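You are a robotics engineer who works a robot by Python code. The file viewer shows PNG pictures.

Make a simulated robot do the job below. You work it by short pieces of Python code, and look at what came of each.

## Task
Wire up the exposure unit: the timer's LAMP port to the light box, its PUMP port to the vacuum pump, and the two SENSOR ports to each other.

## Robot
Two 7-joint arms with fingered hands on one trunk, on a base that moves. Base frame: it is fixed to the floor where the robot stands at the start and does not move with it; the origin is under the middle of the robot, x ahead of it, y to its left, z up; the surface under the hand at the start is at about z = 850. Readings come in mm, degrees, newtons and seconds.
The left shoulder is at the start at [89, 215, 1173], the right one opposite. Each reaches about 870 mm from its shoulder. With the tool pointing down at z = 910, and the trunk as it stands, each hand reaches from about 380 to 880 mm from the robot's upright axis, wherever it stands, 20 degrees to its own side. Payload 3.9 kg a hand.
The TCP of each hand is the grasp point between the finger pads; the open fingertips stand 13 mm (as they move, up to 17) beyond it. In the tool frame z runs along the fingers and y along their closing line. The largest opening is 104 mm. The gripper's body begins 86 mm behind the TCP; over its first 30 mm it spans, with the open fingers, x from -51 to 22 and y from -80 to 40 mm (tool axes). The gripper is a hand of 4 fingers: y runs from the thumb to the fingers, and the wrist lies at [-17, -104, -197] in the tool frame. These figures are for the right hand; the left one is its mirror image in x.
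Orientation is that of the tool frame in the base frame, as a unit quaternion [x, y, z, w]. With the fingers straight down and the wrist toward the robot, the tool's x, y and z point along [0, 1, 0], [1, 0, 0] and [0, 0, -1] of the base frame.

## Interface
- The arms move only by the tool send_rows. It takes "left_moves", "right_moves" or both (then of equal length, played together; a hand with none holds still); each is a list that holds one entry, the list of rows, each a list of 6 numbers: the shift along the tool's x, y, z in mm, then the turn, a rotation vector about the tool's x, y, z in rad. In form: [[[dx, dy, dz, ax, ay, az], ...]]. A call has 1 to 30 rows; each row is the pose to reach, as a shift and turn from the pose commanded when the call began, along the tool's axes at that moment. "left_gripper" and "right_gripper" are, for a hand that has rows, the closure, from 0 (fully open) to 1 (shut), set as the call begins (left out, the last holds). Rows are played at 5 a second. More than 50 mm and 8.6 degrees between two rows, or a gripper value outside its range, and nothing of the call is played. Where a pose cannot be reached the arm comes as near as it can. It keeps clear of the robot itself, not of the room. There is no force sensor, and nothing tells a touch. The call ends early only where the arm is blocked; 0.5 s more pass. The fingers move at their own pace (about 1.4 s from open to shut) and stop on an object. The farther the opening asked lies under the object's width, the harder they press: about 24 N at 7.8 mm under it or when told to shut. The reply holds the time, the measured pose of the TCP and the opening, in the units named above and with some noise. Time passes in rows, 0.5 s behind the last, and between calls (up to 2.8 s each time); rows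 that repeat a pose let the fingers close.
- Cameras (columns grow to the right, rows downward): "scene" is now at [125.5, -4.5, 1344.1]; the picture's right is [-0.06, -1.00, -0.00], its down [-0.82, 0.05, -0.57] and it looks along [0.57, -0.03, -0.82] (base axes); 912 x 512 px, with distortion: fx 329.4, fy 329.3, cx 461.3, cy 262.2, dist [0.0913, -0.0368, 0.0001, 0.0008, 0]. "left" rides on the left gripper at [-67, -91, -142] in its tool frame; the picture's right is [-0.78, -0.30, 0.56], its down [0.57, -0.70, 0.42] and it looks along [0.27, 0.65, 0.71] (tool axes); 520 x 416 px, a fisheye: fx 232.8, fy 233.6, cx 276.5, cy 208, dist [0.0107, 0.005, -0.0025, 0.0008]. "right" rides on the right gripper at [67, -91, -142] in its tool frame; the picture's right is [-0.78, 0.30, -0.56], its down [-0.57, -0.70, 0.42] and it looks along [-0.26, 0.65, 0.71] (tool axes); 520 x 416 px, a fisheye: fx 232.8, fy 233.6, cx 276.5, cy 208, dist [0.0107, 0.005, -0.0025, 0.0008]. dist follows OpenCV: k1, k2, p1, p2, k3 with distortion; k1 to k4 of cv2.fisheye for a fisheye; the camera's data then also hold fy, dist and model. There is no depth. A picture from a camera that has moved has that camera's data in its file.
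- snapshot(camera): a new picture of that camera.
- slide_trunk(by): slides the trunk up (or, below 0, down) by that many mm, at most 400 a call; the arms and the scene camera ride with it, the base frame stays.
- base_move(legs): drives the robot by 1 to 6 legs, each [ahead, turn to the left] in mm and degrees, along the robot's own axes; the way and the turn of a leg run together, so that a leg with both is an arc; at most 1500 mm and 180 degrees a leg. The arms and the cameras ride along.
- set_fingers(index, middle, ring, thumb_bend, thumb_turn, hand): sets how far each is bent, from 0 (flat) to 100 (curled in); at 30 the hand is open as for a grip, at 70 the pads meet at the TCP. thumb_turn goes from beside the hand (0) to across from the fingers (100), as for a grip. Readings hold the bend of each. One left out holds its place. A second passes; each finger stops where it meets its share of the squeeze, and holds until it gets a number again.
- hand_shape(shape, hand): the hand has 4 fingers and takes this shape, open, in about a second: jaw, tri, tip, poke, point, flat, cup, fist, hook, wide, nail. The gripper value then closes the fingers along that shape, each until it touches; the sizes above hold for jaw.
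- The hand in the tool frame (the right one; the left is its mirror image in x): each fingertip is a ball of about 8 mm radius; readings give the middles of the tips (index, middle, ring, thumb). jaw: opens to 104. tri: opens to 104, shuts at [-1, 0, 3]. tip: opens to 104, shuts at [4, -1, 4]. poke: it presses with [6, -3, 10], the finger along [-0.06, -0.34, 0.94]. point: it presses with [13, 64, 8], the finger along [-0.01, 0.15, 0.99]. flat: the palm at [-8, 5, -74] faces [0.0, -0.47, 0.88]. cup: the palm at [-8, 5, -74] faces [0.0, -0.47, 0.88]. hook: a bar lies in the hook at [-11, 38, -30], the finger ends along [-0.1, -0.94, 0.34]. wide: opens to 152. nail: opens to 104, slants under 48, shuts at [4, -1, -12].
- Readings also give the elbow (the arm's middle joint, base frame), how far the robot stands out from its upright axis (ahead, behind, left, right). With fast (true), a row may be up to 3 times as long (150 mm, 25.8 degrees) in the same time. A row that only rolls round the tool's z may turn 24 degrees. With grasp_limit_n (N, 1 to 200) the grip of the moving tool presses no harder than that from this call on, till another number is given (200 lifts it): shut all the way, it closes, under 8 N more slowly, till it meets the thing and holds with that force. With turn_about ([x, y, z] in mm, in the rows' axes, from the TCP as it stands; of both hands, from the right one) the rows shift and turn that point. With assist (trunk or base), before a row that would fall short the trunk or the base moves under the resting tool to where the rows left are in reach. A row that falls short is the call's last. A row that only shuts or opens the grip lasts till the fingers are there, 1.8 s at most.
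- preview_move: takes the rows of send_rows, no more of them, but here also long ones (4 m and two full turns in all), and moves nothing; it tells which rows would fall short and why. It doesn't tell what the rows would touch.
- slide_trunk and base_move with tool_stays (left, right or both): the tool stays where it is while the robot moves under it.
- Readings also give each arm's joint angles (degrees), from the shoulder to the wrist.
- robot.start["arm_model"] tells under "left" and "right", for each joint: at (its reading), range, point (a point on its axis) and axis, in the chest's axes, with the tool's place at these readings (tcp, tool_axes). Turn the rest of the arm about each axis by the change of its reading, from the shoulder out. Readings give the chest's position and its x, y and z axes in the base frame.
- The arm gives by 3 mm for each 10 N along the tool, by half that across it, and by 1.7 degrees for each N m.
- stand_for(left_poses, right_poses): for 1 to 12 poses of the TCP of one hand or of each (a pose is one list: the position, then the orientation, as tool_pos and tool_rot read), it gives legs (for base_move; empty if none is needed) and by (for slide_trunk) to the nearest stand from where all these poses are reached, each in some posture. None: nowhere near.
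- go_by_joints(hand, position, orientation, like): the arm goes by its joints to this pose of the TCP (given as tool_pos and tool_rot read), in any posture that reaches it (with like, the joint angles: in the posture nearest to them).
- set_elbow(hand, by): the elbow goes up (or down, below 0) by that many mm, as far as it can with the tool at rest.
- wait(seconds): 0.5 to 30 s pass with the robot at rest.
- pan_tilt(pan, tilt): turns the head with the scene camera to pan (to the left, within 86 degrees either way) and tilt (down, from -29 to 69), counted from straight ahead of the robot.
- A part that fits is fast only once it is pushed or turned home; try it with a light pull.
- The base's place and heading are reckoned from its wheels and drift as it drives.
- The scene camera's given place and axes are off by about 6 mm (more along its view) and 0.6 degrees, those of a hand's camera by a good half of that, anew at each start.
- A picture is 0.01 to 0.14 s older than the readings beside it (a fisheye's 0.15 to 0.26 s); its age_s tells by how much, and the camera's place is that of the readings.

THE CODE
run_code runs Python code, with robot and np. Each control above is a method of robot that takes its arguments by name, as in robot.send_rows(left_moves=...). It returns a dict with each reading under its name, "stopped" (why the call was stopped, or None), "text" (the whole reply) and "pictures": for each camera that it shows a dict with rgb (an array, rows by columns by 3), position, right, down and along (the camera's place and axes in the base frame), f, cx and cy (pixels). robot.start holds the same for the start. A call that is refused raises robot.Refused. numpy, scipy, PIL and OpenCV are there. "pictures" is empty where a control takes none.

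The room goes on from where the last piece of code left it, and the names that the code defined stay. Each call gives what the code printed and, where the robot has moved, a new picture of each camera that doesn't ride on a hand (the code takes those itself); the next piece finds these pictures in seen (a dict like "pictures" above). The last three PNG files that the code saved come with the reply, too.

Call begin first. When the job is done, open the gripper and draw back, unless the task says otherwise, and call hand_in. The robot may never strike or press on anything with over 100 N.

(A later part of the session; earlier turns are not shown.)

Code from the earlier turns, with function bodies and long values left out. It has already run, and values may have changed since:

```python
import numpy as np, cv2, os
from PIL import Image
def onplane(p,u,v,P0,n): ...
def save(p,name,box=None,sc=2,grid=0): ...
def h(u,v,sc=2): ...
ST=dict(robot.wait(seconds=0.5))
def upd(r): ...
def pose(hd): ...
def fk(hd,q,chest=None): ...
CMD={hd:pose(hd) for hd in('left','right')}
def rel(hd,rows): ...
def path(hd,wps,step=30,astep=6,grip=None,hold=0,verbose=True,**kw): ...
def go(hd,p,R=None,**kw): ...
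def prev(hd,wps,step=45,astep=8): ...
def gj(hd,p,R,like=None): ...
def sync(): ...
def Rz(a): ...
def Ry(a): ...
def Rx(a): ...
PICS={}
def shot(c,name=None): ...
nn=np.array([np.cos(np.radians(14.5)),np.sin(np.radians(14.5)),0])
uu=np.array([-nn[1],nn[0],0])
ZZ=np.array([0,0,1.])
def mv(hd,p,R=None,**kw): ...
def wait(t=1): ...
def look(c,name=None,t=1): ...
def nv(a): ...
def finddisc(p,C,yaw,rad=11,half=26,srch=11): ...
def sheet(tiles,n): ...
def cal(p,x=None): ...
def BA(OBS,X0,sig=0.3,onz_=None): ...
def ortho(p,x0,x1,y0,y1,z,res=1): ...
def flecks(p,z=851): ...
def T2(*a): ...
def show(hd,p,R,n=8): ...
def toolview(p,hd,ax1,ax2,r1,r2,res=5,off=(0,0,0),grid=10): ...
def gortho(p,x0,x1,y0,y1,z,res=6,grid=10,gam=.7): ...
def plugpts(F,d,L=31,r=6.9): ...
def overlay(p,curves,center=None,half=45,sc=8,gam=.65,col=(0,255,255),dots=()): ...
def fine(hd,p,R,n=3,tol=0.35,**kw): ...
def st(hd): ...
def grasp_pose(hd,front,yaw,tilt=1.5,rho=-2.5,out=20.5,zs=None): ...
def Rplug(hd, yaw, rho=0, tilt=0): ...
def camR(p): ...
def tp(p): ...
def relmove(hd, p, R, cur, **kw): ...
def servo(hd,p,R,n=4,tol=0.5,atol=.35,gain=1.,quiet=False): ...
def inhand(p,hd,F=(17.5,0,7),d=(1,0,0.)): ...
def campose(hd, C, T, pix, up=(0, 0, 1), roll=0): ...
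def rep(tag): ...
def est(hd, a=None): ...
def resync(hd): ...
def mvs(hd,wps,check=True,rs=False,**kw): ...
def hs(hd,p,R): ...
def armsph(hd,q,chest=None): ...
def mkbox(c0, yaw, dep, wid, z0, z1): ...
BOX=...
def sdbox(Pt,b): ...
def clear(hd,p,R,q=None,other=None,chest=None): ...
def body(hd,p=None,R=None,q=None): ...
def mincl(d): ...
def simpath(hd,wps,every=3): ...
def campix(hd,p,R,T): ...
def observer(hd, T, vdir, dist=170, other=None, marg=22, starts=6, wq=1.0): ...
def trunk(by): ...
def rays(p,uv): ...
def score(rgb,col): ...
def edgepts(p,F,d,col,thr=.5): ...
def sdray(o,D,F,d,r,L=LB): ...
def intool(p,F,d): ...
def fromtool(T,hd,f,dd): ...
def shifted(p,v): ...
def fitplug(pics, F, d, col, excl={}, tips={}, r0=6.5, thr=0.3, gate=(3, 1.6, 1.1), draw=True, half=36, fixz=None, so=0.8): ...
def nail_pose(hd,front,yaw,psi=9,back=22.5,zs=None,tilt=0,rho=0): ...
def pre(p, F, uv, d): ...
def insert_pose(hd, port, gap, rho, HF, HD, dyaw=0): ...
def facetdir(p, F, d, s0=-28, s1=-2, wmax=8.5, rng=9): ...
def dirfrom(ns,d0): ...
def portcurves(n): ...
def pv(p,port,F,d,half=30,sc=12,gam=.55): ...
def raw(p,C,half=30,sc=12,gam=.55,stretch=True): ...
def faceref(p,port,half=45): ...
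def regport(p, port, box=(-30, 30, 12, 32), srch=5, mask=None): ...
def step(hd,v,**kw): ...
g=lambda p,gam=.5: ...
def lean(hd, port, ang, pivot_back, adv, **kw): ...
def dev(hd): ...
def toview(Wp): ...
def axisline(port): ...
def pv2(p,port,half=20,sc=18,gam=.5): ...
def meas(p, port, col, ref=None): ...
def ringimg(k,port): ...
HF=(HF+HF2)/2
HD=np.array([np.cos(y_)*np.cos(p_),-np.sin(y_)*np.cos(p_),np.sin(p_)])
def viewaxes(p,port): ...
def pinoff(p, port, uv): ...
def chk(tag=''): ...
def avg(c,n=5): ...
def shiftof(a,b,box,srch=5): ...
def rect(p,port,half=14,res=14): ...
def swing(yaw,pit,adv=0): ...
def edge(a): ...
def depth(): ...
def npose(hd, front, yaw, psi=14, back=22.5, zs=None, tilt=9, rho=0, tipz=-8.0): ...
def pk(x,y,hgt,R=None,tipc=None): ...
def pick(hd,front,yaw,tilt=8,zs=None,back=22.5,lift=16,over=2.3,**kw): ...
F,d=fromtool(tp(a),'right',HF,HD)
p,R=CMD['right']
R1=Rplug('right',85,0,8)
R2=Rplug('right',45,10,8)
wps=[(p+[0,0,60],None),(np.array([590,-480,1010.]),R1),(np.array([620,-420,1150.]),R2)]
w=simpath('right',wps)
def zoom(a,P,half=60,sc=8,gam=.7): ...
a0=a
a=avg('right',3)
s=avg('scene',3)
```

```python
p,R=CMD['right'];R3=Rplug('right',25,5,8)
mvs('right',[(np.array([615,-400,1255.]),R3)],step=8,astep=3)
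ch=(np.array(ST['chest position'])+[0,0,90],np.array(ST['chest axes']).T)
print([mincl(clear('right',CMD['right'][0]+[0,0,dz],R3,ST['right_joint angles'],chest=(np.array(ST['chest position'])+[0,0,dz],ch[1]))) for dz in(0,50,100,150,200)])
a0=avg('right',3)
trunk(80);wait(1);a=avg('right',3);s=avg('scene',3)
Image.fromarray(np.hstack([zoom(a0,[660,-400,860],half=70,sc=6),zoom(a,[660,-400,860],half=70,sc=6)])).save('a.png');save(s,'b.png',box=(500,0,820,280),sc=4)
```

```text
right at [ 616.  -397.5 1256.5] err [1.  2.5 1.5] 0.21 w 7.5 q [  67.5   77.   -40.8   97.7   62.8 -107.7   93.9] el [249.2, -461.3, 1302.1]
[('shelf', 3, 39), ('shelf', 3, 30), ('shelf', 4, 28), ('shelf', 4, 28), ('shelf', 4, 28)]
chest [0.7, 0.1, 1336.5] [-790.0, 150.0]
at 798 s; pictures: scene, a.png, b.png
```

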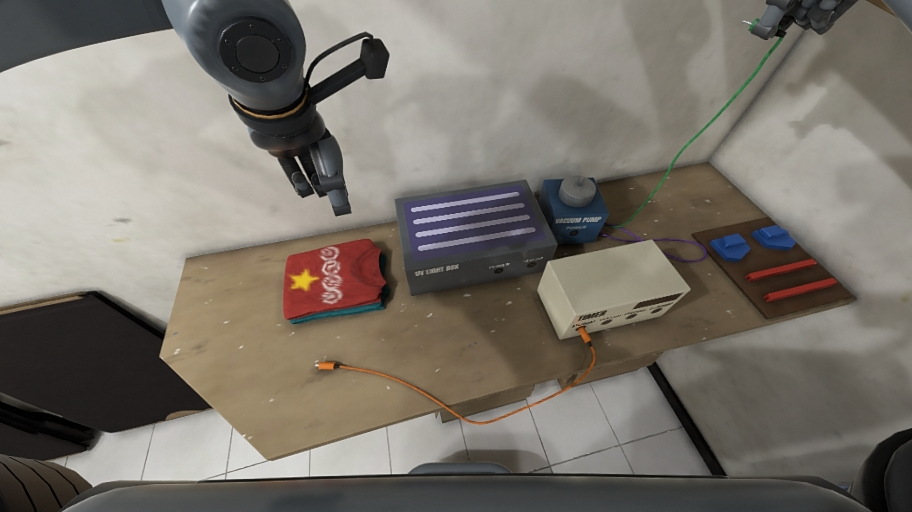

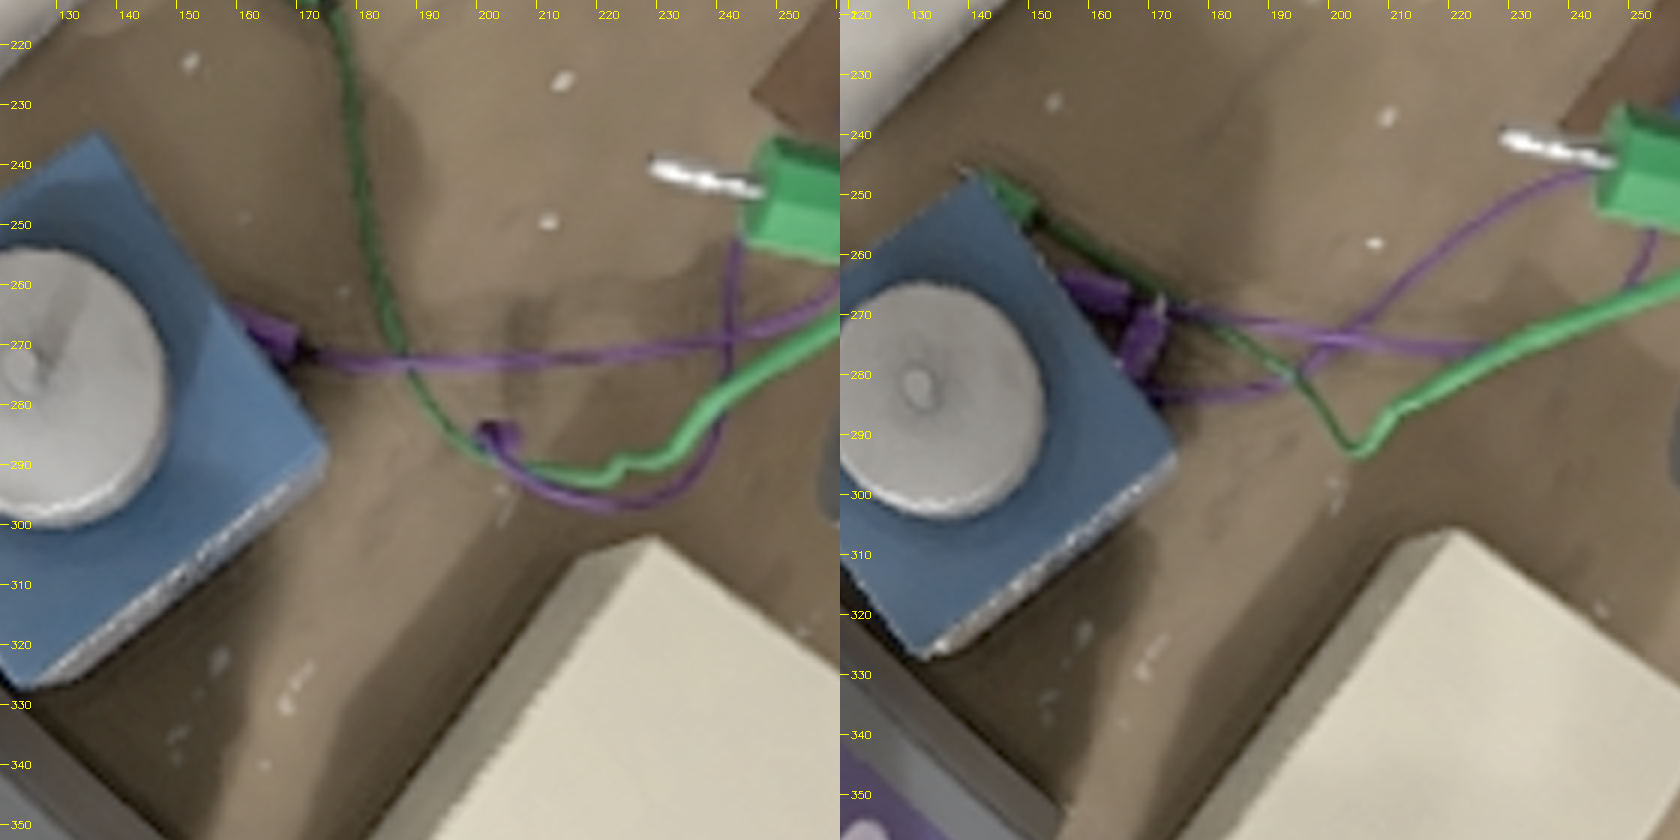

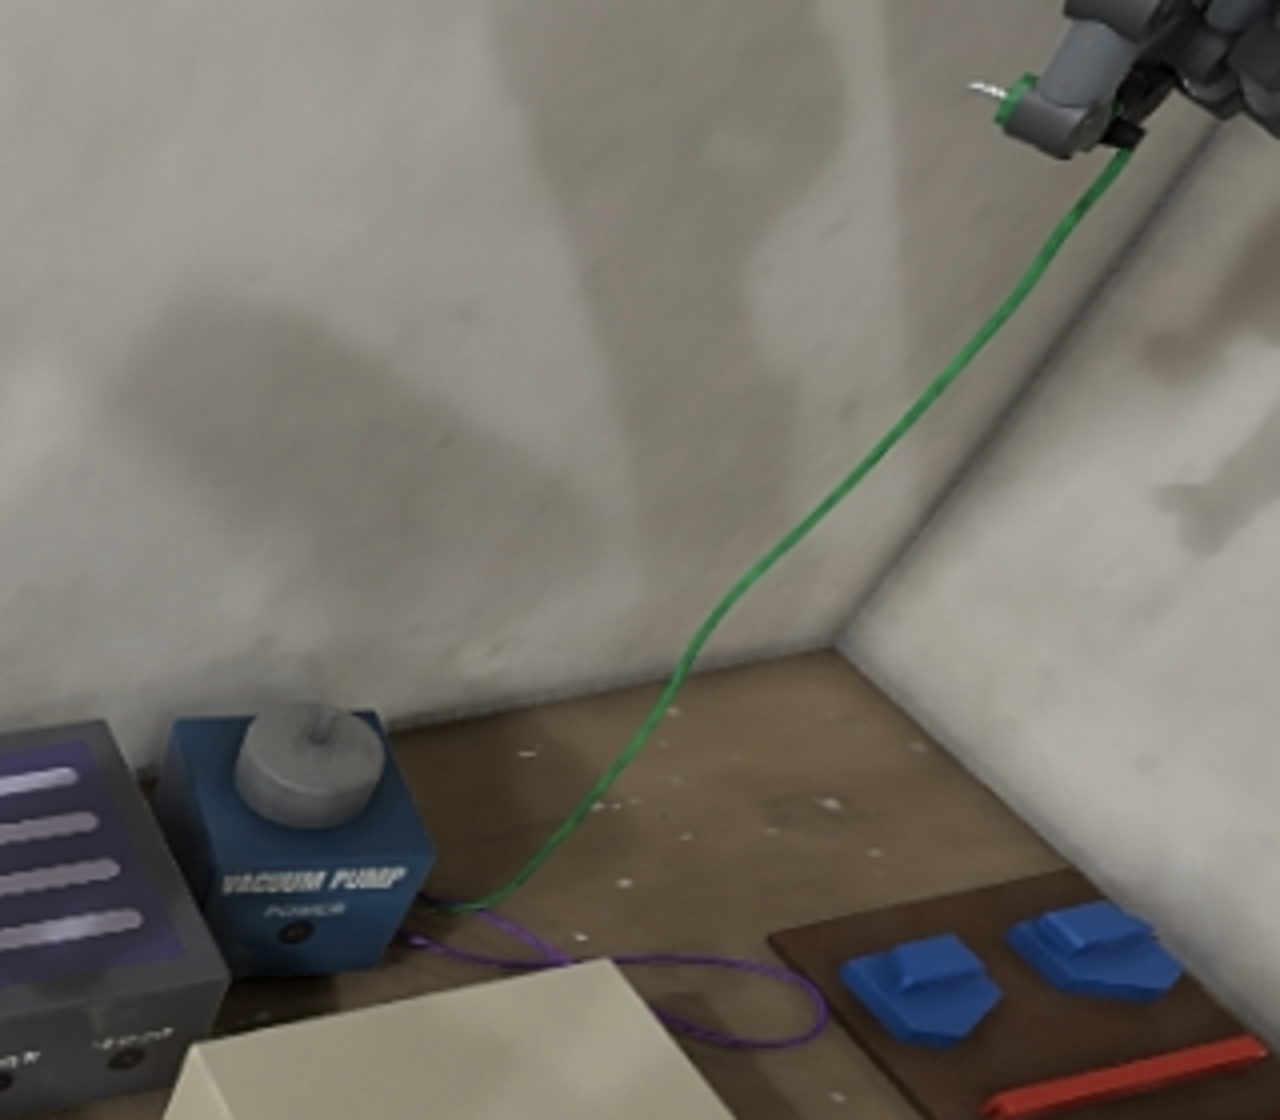

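```python
trunk(70);wait(1);a0=avg('right',3)
trunk(65);wait(1.5);a=avg('right',3);s=avg('scene',3);print(pose('right')[0])
Image.fromarray(np.hstack([zoom(a0,[660,-400,860],half=60,sc=7),zoom(a,[660,-400,860],half=60,sc=7)])).save('a.png');save(s,'b.png',box=(500,0,820,320),sc=4)
```

```text
chest [0.4, -1.4, 1407.9] [-860.0, 80.0]
chest [1.7, 1.0, 1473.2] [-925.0, 15.0]
[ 614.6 -399.8 1471.7]
at 807 s; pictures: scene, a.png, b.png
```

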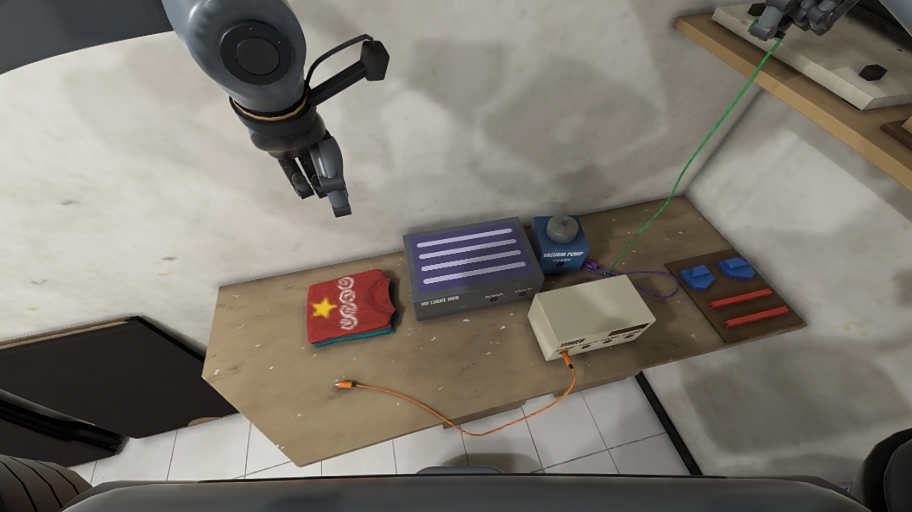

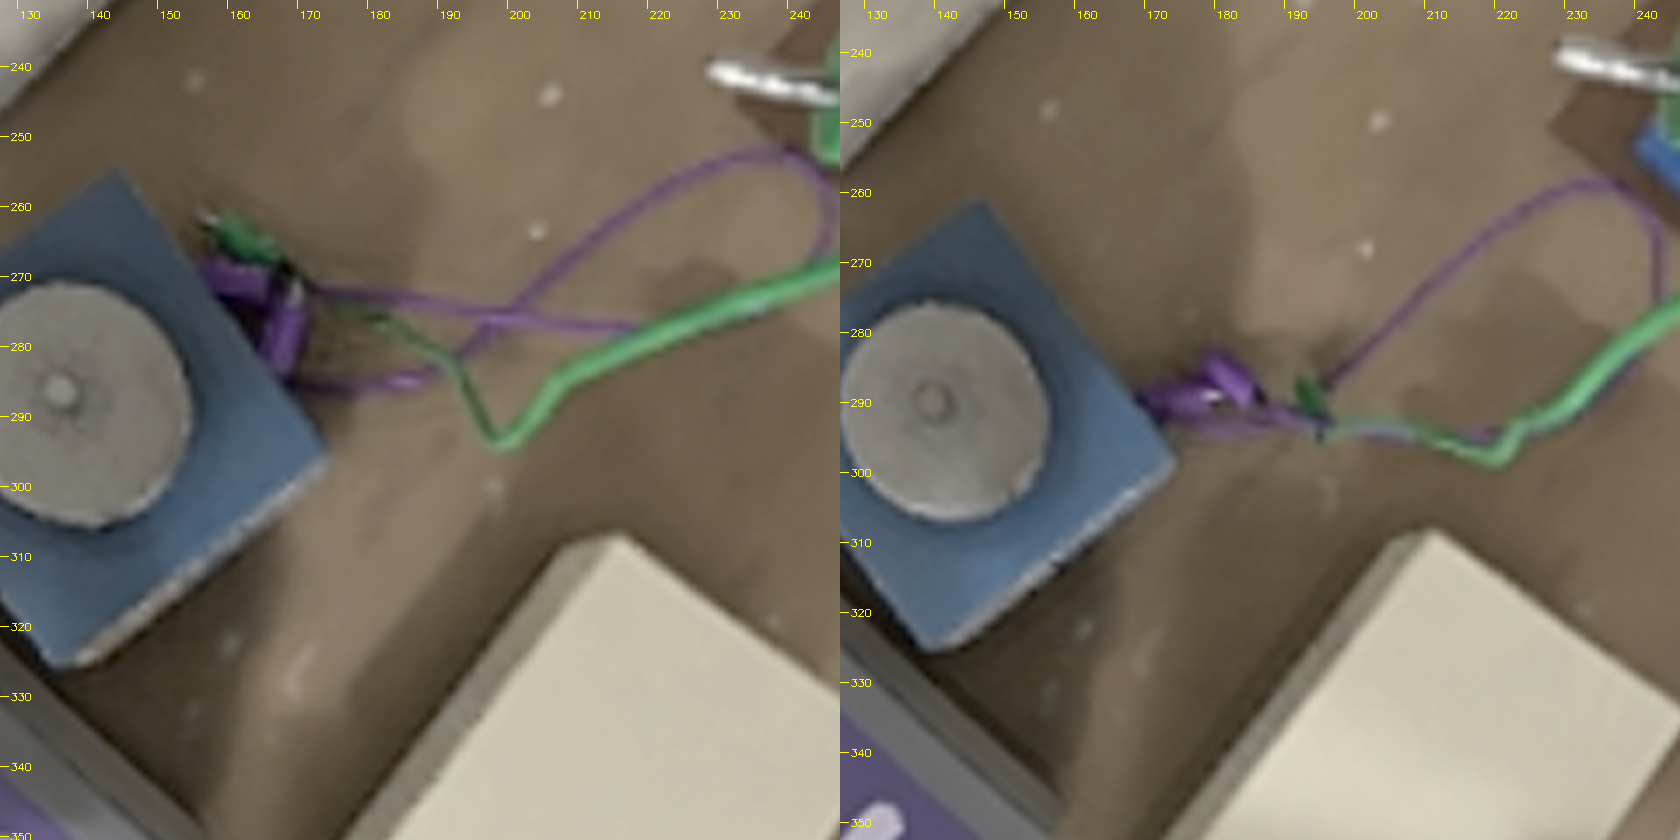

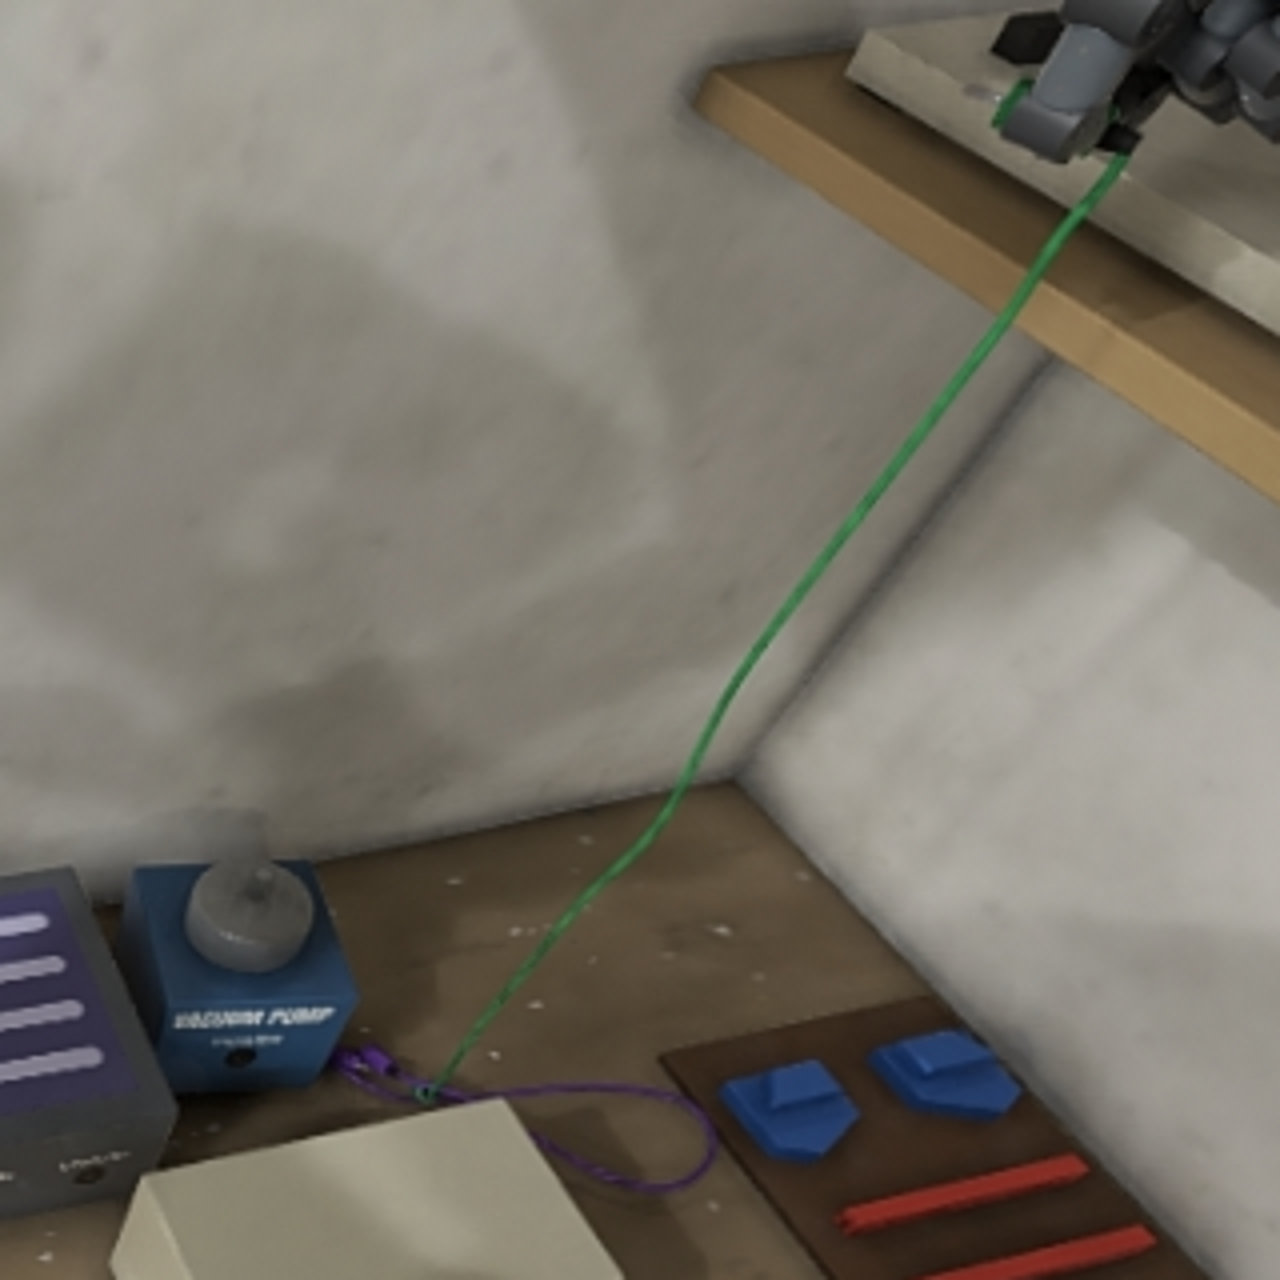

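```python
c,Rb,hf=BOX['shelf'];BOX['shelf2']=(c+[0,0,355],Rb,hf+[0,0,20])
R4=Rplug('right',25,5,30);R5=Rplug('right',25,5,50)
wps=[(np.array([615,-395,1540.]),R4)]
w=simpath('right',wps+[(np.array([610,-385,1650.]),R5)])
if w[2]>15:
    mvs('right',wps,step=6,astep=2);wait(1.5);a=avg('right',3);s=avg('scene',3)
    Image.fromarray(zoom(a,[640,-400,880],half=60,sc=7)).save('a.png');save(s,'b.png',box=(500,0,820,320),sc=4)
```

```text
[ 615. -399. 1494.] 0.0 [ 86.  90. -65. 103.  75. -93. 102.] el [ 204. -471. 1576.] ('shelf', 4, 35)
[ 614. -392. 1568.] 0.0 [ 92.  99. -67. 110.  77. -80. 111.] el [ 157. -481. 1591.] ('shelf2', 3, 67)
[ 610. -385. 1650.] 0.0 [ 88. 102. -54. 110.  76. -76. 118.] el [ 144. -484. 1591.] ('shelf2', 3, 42)
worst ('shelf', 4, 35)
right at [ 614.3 -393.5 1540.3] err [-0.7  1.5  0.3] 0.17 w 7.5 q [ 59.6  86.4 -28.2 106.8  66.2 -94.5 105.8] el [202.3, -485.3, 1527.3]
at 812 s; pictures: scene, a.png, b.png
```

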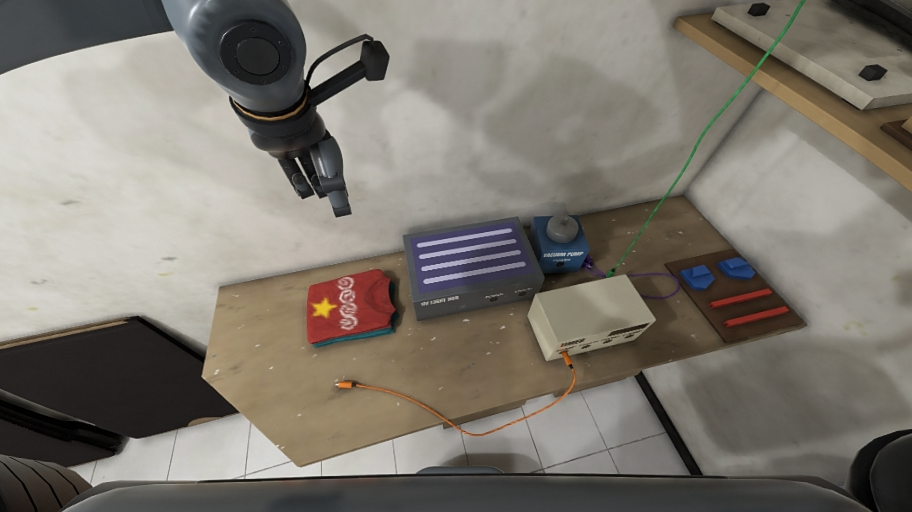

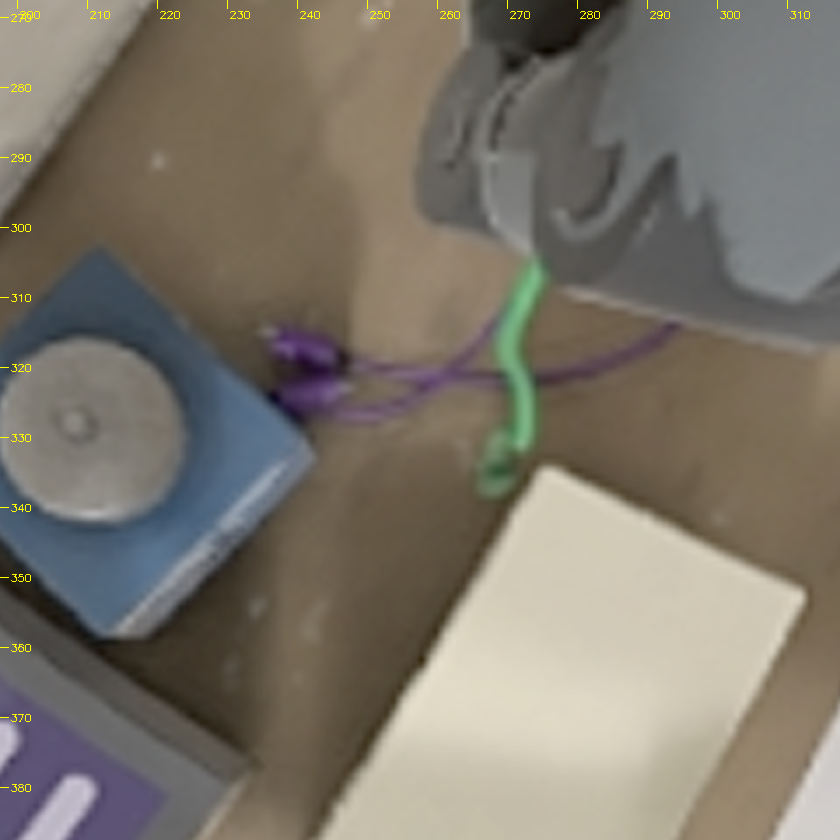

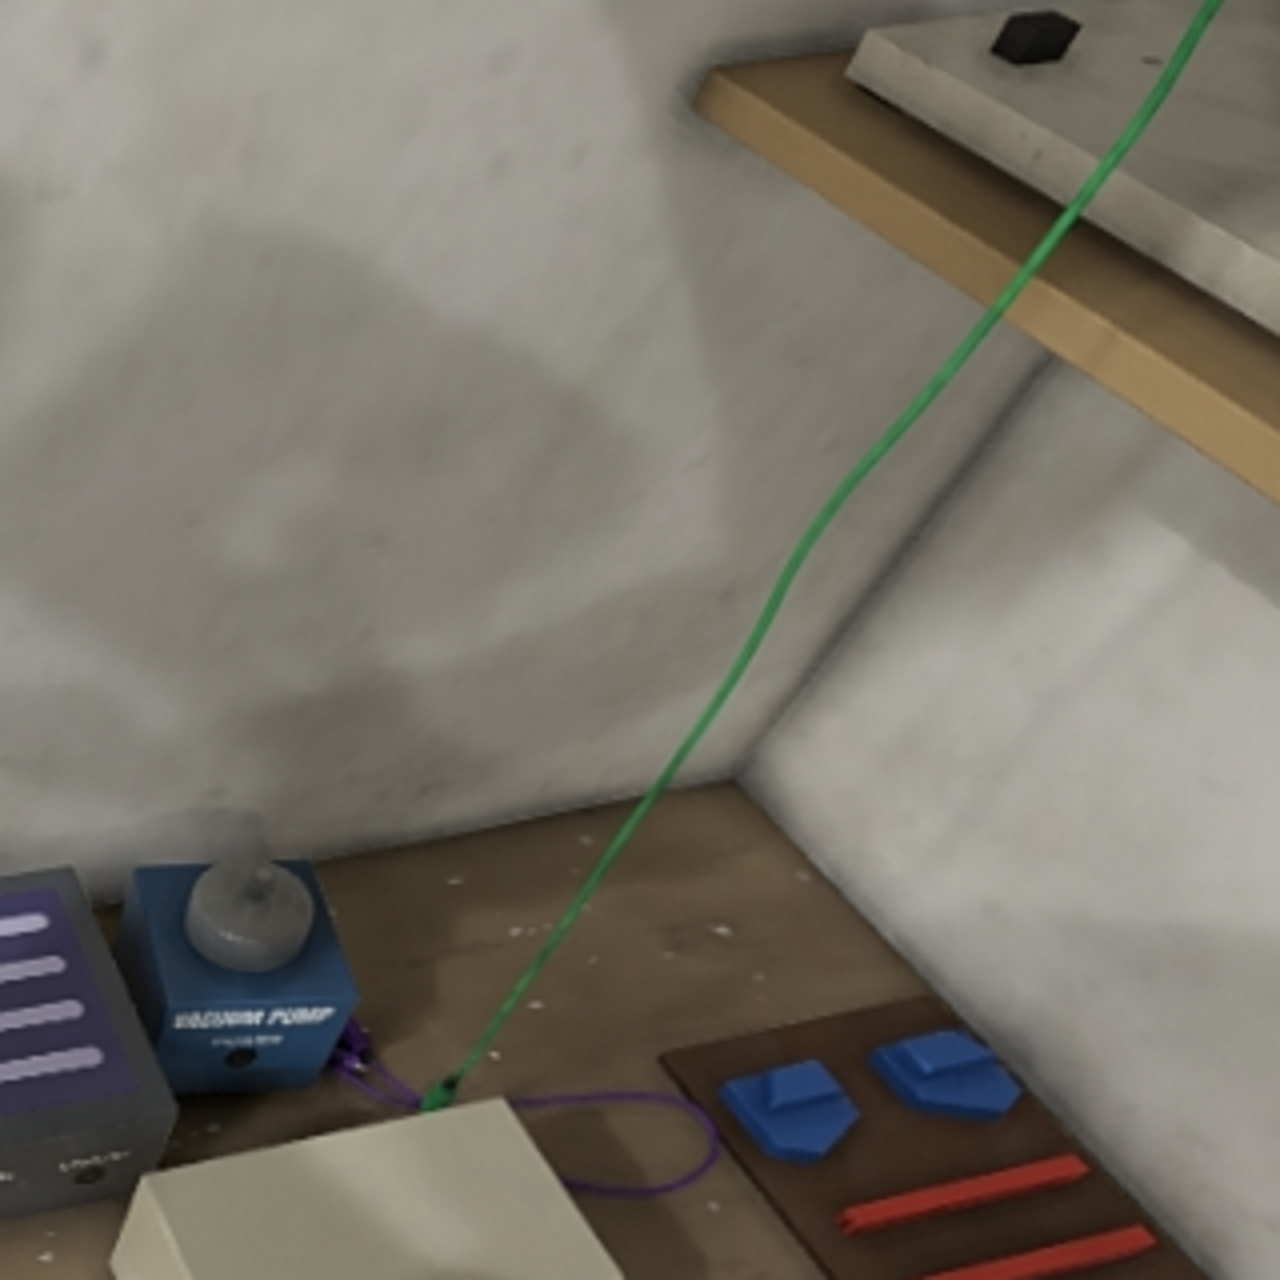

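```python
resync('left');p,R=CMD['left']
mvs('left',[(np.array([400,340,1370.]),Rplug('left',-75,10))])
upd(robot.pan_tilt(pan=-10,tilt=-5));wait(.5);s=shot('scene','up1');save(s,'a.png')
upd(robot.pan_tilt(pan=0,tilt=55))
```

```text
left at [ 399.   339.5 1370.1] err [-1.  -0.5  0.1] 0.22 w 23.1 q [  89.1  127.1  -80.2  128.4  -83.8   69.4 -142.3] el [21.9, 485.3, 1581.8]
at 819 s; pictures: scene, a.png
```

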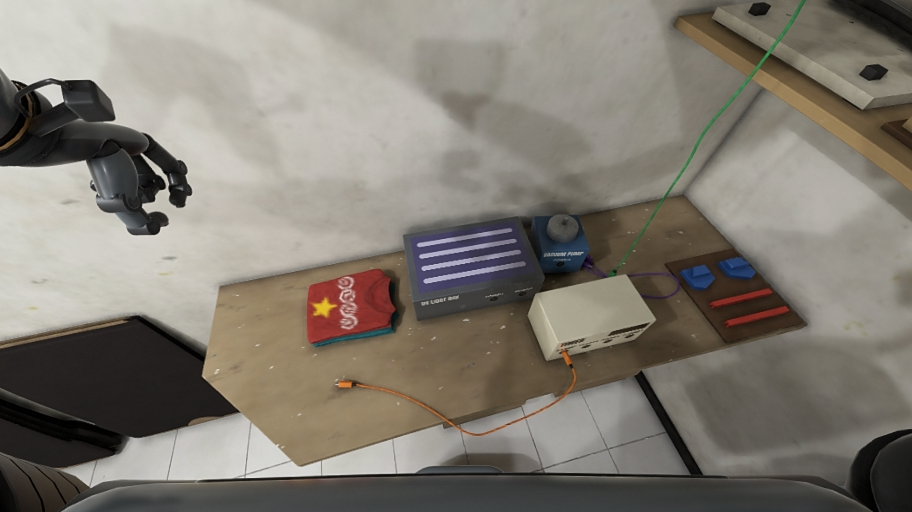

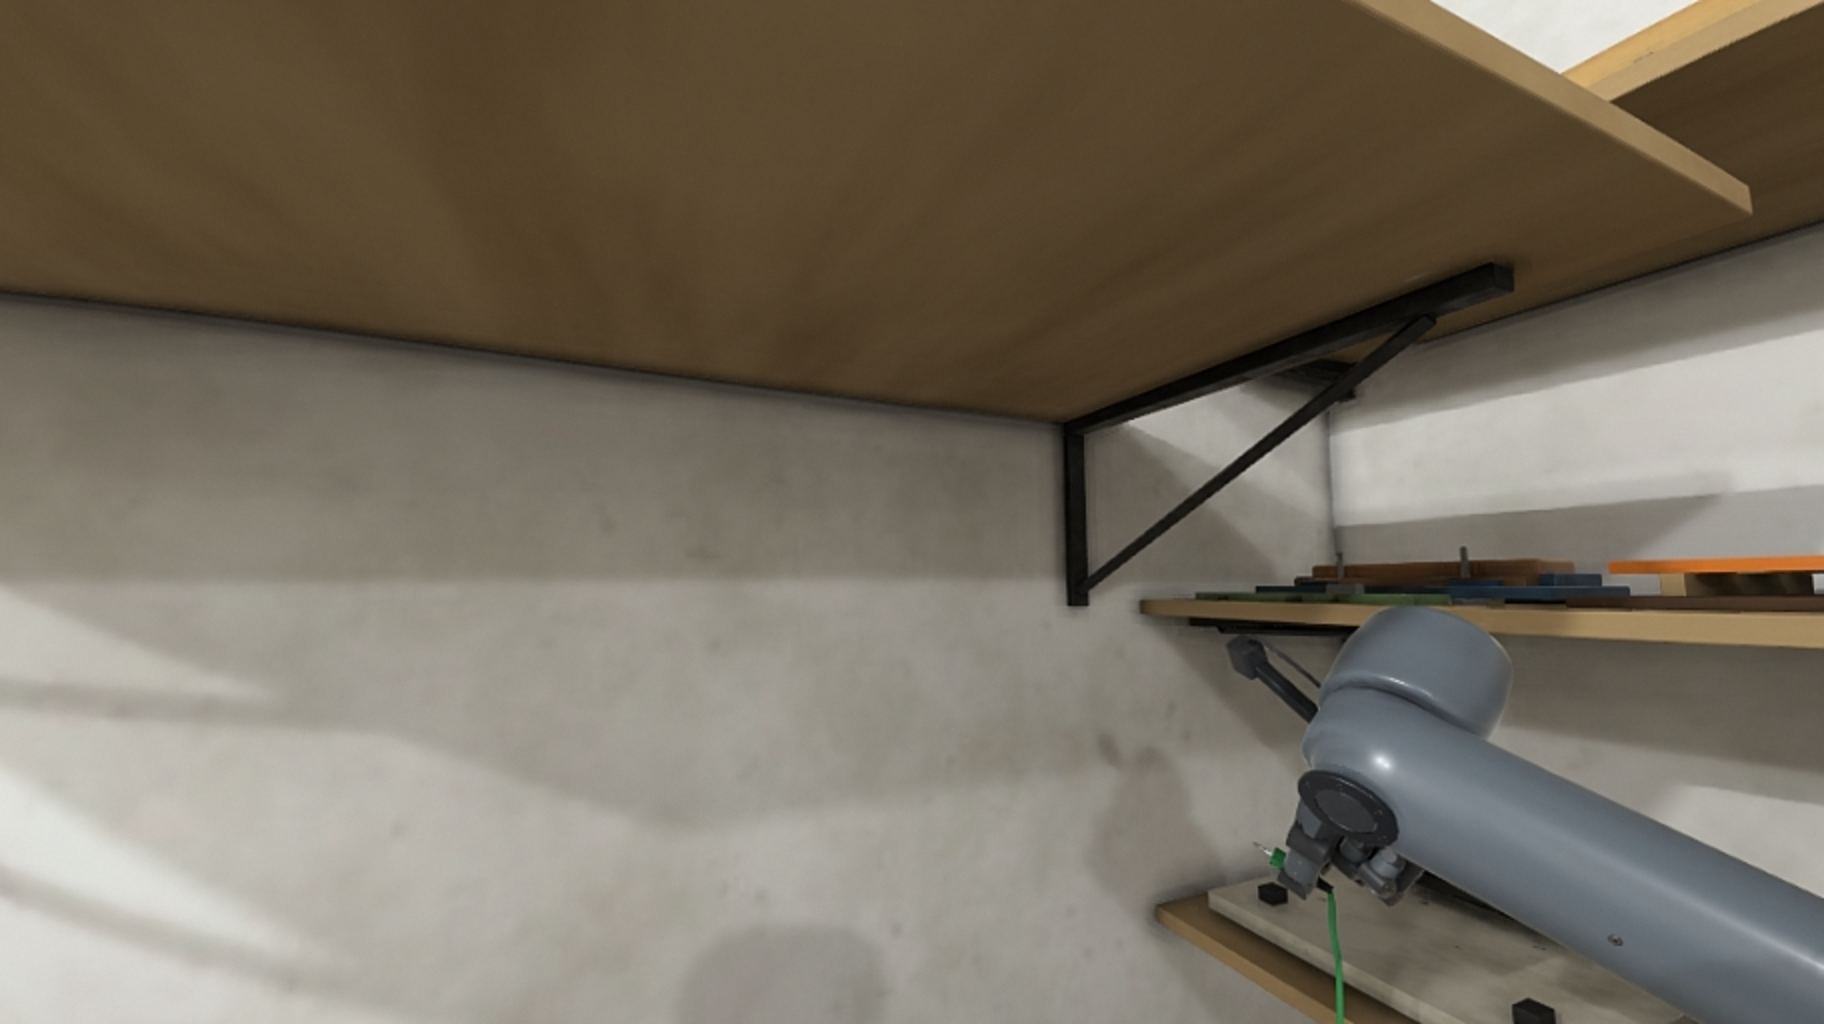

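```python
s=PICS['up1'];qs=cal(s);c,Rb,hf=BOX['wallB'];W0=c-100*nn
A=onplane(qs,*h(1078,590),W0-10*nn,nn);Bt=onplane(qs,*h(1075,422),W0-10*nn,nn);print(A,Bt)
C=onplane(qs,*h(1428,320),A,uu);D=onplane(qs,*h(1500,275),A,uu);print(C,D)
E=onplane(qs,*h(1752,212),Bt,ZZ);print('shelf corner',E)
dv=(C-A)/np.linalg.norm(C-A);print(Rb)
BOX['brace']=((A+C)/2,np.stack([dv,uu,np.cross(dv,uu)],1),np.array([np.linalg.norm(C-A)/2+10,20,15]))
BOX['brace2']=((Bt+D)/2-[0,0,10],np.stack([nn,uu,ZZ],1),np.array([np.linalg.norm(Bt-D)/2+15,22,25]))
BOX['hishelf']=(np.r_[(W0-260*nn)[:2],Bt[2]+20],np.stack([nn,uu,ZZ],1),np.array([300,1200,25]))
R5=Rplug('right',30,5,55);R6=Rplug('right',40,0,55)
wps=[(np.array([610,-320,1560.]),Rplug('right',25,5,40)),(np.array([595,-270,1660.]),R5),(np.array([570,-170,1660.]),R5),(np.array([520,-60,1660.]),R6),(np.array([480,50,1640.]),R6)]
w=simpath('right',wps,2);prev('right',wps)
```

```text
[ 865.6 -332.3 1760.4] [ 866.1 -334.2 1959. ]
[ 511.3 -423.9 1941.2] [ 473.5 -433.7 1954.2]
shelf corner [ 398.6 -501.1 1959. ]
[[ 1.   0.2  0. ]
 [-0.2  1.   0. ]
 [ 0.   0.   1. ]]
[ 613. -370. 1547.] 0.0 [ 90.  98. -65. 113.  75. -82. 115.] el [ 165. -480. 1588.] ('brace', 0, 27)
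[ 610. -320. 1560.] 0.0 [ 91.  97. -64. 119.  72. -81. 126.] el [ 168. -479. 1589.] ('brace', 0, 73)
[ 602. -295. 1610.] 0.0 [ 91.  97. -58. 120.  73. -80. 128.] el [ 166. -478. 1592.] ('brace', 2, 81)
[ 595. -270. 1660.] 0.0 [ 92.  96. -53. 120.  72. -79. 131.] el [ 169. -476. 1595.] ('brace', 3, 64)
[ 582. -220. 1660.] 0.0 [101.  92. -60. 124.  72. -83. 138.] el [ 186. -465. 1609.] ('shelf2', 15, 102)
[ 570. -170. 1660.] 0.0 [109.  87. -66. 126.  72. -87. 145.] el [ 206. -448. 1626.] ('shelf2', 15, 104)
[ 550. -126. 1660.] 0.0 [111.  84. -66. 129.  72. -88. 147.] el [ 216. -438. 1635.] ('shelf2', 15, 107)
[ 530.  -82. 1660.] 0.0 [114.  80. -67. 131.  72. -89. 150.] el [ 229. -423. 1646.] ('shelf2', 15, 114)
[ 510.  -32. 1655.] 0.0 [119.  73. -69. 131.  73. -91. 155.] el [ 245. -396. 1664.] ('shelf2', 15, 130)
[ 490.   22. 1645.] 0.0 [126.  64. -73. 130.  74. -93. 163.] el [ 260. -354. 1690.] ('hishelf', 11, 146)
[ 480.   50. 1640.] 0.0 [129.  59. -75. 128.  75. -94. 167.] el [ 266. -330. 1701.] ('hishelf', 11, 151)
worst ('brace', 0, 27)
every row is in reach
right fingertips at the last pose, as now bent (base frame): [[483.0, 42.0, 1654.0], [440.0, 19.0, 1665.0], [425.0, 11.0, 1653.0], [464.0, 57.0, 1649.0]]
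at 819 s; pictures: scene
```

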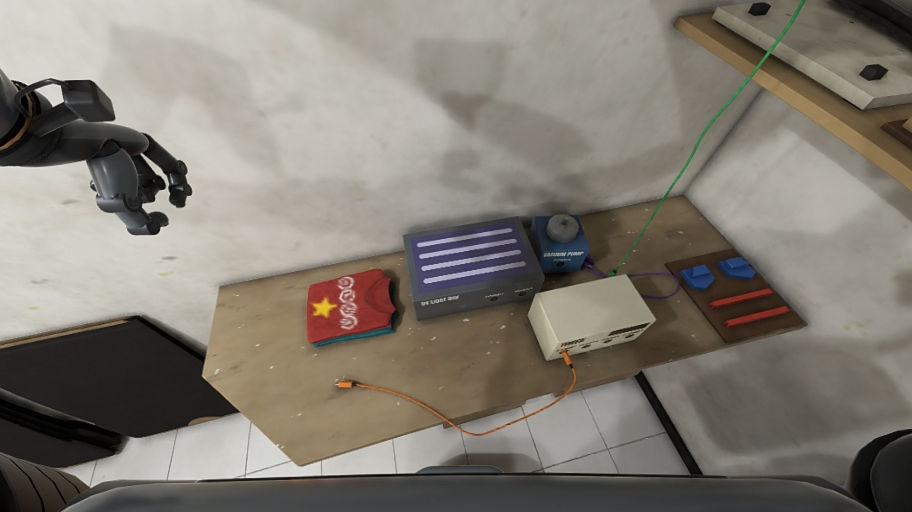

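```python
for k in('brace','brace2','hishelf'): BOX[k]=(BOX[k][0],BOX[k][1].T,BOX[k][2])
R5=Rplug('right',35,5,50);R6=Rplug('right',62,0,45)
wps=[(np.array([612,-320,1555.]),Rplug('right',27,5,38)),(np.array([598,-270,1665.]),R5),(np.array([570,-170,1665.]),Rplug('right',45,0,48)),(np.array([525,-60,1665.]),R6),(np.array([485,50,1640.]),R6)]
w=simpath('right',wps,2)
if w[2]>15:
    mvs('right',wps[:2],step=8,astep=2);wait(2);s=avg('scene',2);save(s,'a.png',box=(400,0,820,380),sc=3)
    mvs('right',wps[2:],step=9,astep=2);wait(3);s=avg('scene',2);save(s,'b.png')
```

```text
[ 614. -370. 1545.] 0.0 [ 72.  94. -44. 111.  72. -87. 112.] el [ 180. -483. 1562.] ('shelf', 15, 73)
[ 612. -320. 1555.] 0.0 [ 92.  97. -66. 118.  73. -80. 122.] el [ 170. -478. 1590.] ('shelf', 15, 95)
[ 606. -300. 1599.] 0.0 [ 95.  97. -64. 117.  76. -79. 122.] el [ 168. -476. 1597.] ('shelf', 15, 100)
[ 601. -280. 1643.] 0.0 [ 99.  96. -62. 116.  78. -79. 121.] el [ 170. -473. 1604.] ('shelf2', 15, 102)
[ 591. -245. 1665.] 0.0 [102.  94. -61. 117.  79. -78. 122.] el [ 176. -468. 1609.] ('shelf2', 15, 101)
[ 577. -195. 1665.] 0.0 [104.  91. -61. 121.  79. -79. 123.] el [ 188. -461. 1616.] ('shelf2', 15, 101)
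[ 559. -142. 1665.] 0.0 [107.  88. -61. 123.  81. -78. 122.] el [ 202. -451. 1624.] ('shelf2', 15, 103)
[ 536.  -88. 1665.] 0.0 [110.  84. -61. 124.  85. -77. 120.] el [ 217. -439. 1633.] ('hishelf', 0, 102)
[ 515.  -32. 1659.] 0.0 [113.  78. -62. 125.  85. -77. 124.] el [ 236. -419. 1645.] ('hishelf', 0, 106)
[ 495.   22. 1646.] 0.0 [117.  70. -65. 126.  82. -80. 133.] el [ 258. -388. 1661.] ('hishelf', 0, 118)
[ 485.   50. 1640.] 0.0 [119.  66. -66. 126.  81. -81. 137.] el [ 268. -369. 1669.] ('hishelf', 0, 125)
worst ('shelf', 15, 73)
right at [ 597.2 -270.  1664.5] err [-0.8  0.  -0.5] 0.06 w 6.5 q [ 72.5  80.2 -23.9 112.6  67.8 -93.7 116.9] el [229.4, -465.7, 1540.4]
right at [ 485.4   50.1 1639.5] err [ 0.4  0.1 -0.5] 0.33 w 7.0 q [  95.2   48.5  -40.3  123.5   65.8 -102.2  131.3] el [342.8, -329.5, 1579.2]
at 839 s; pictures: scene, a.png, b.png
```

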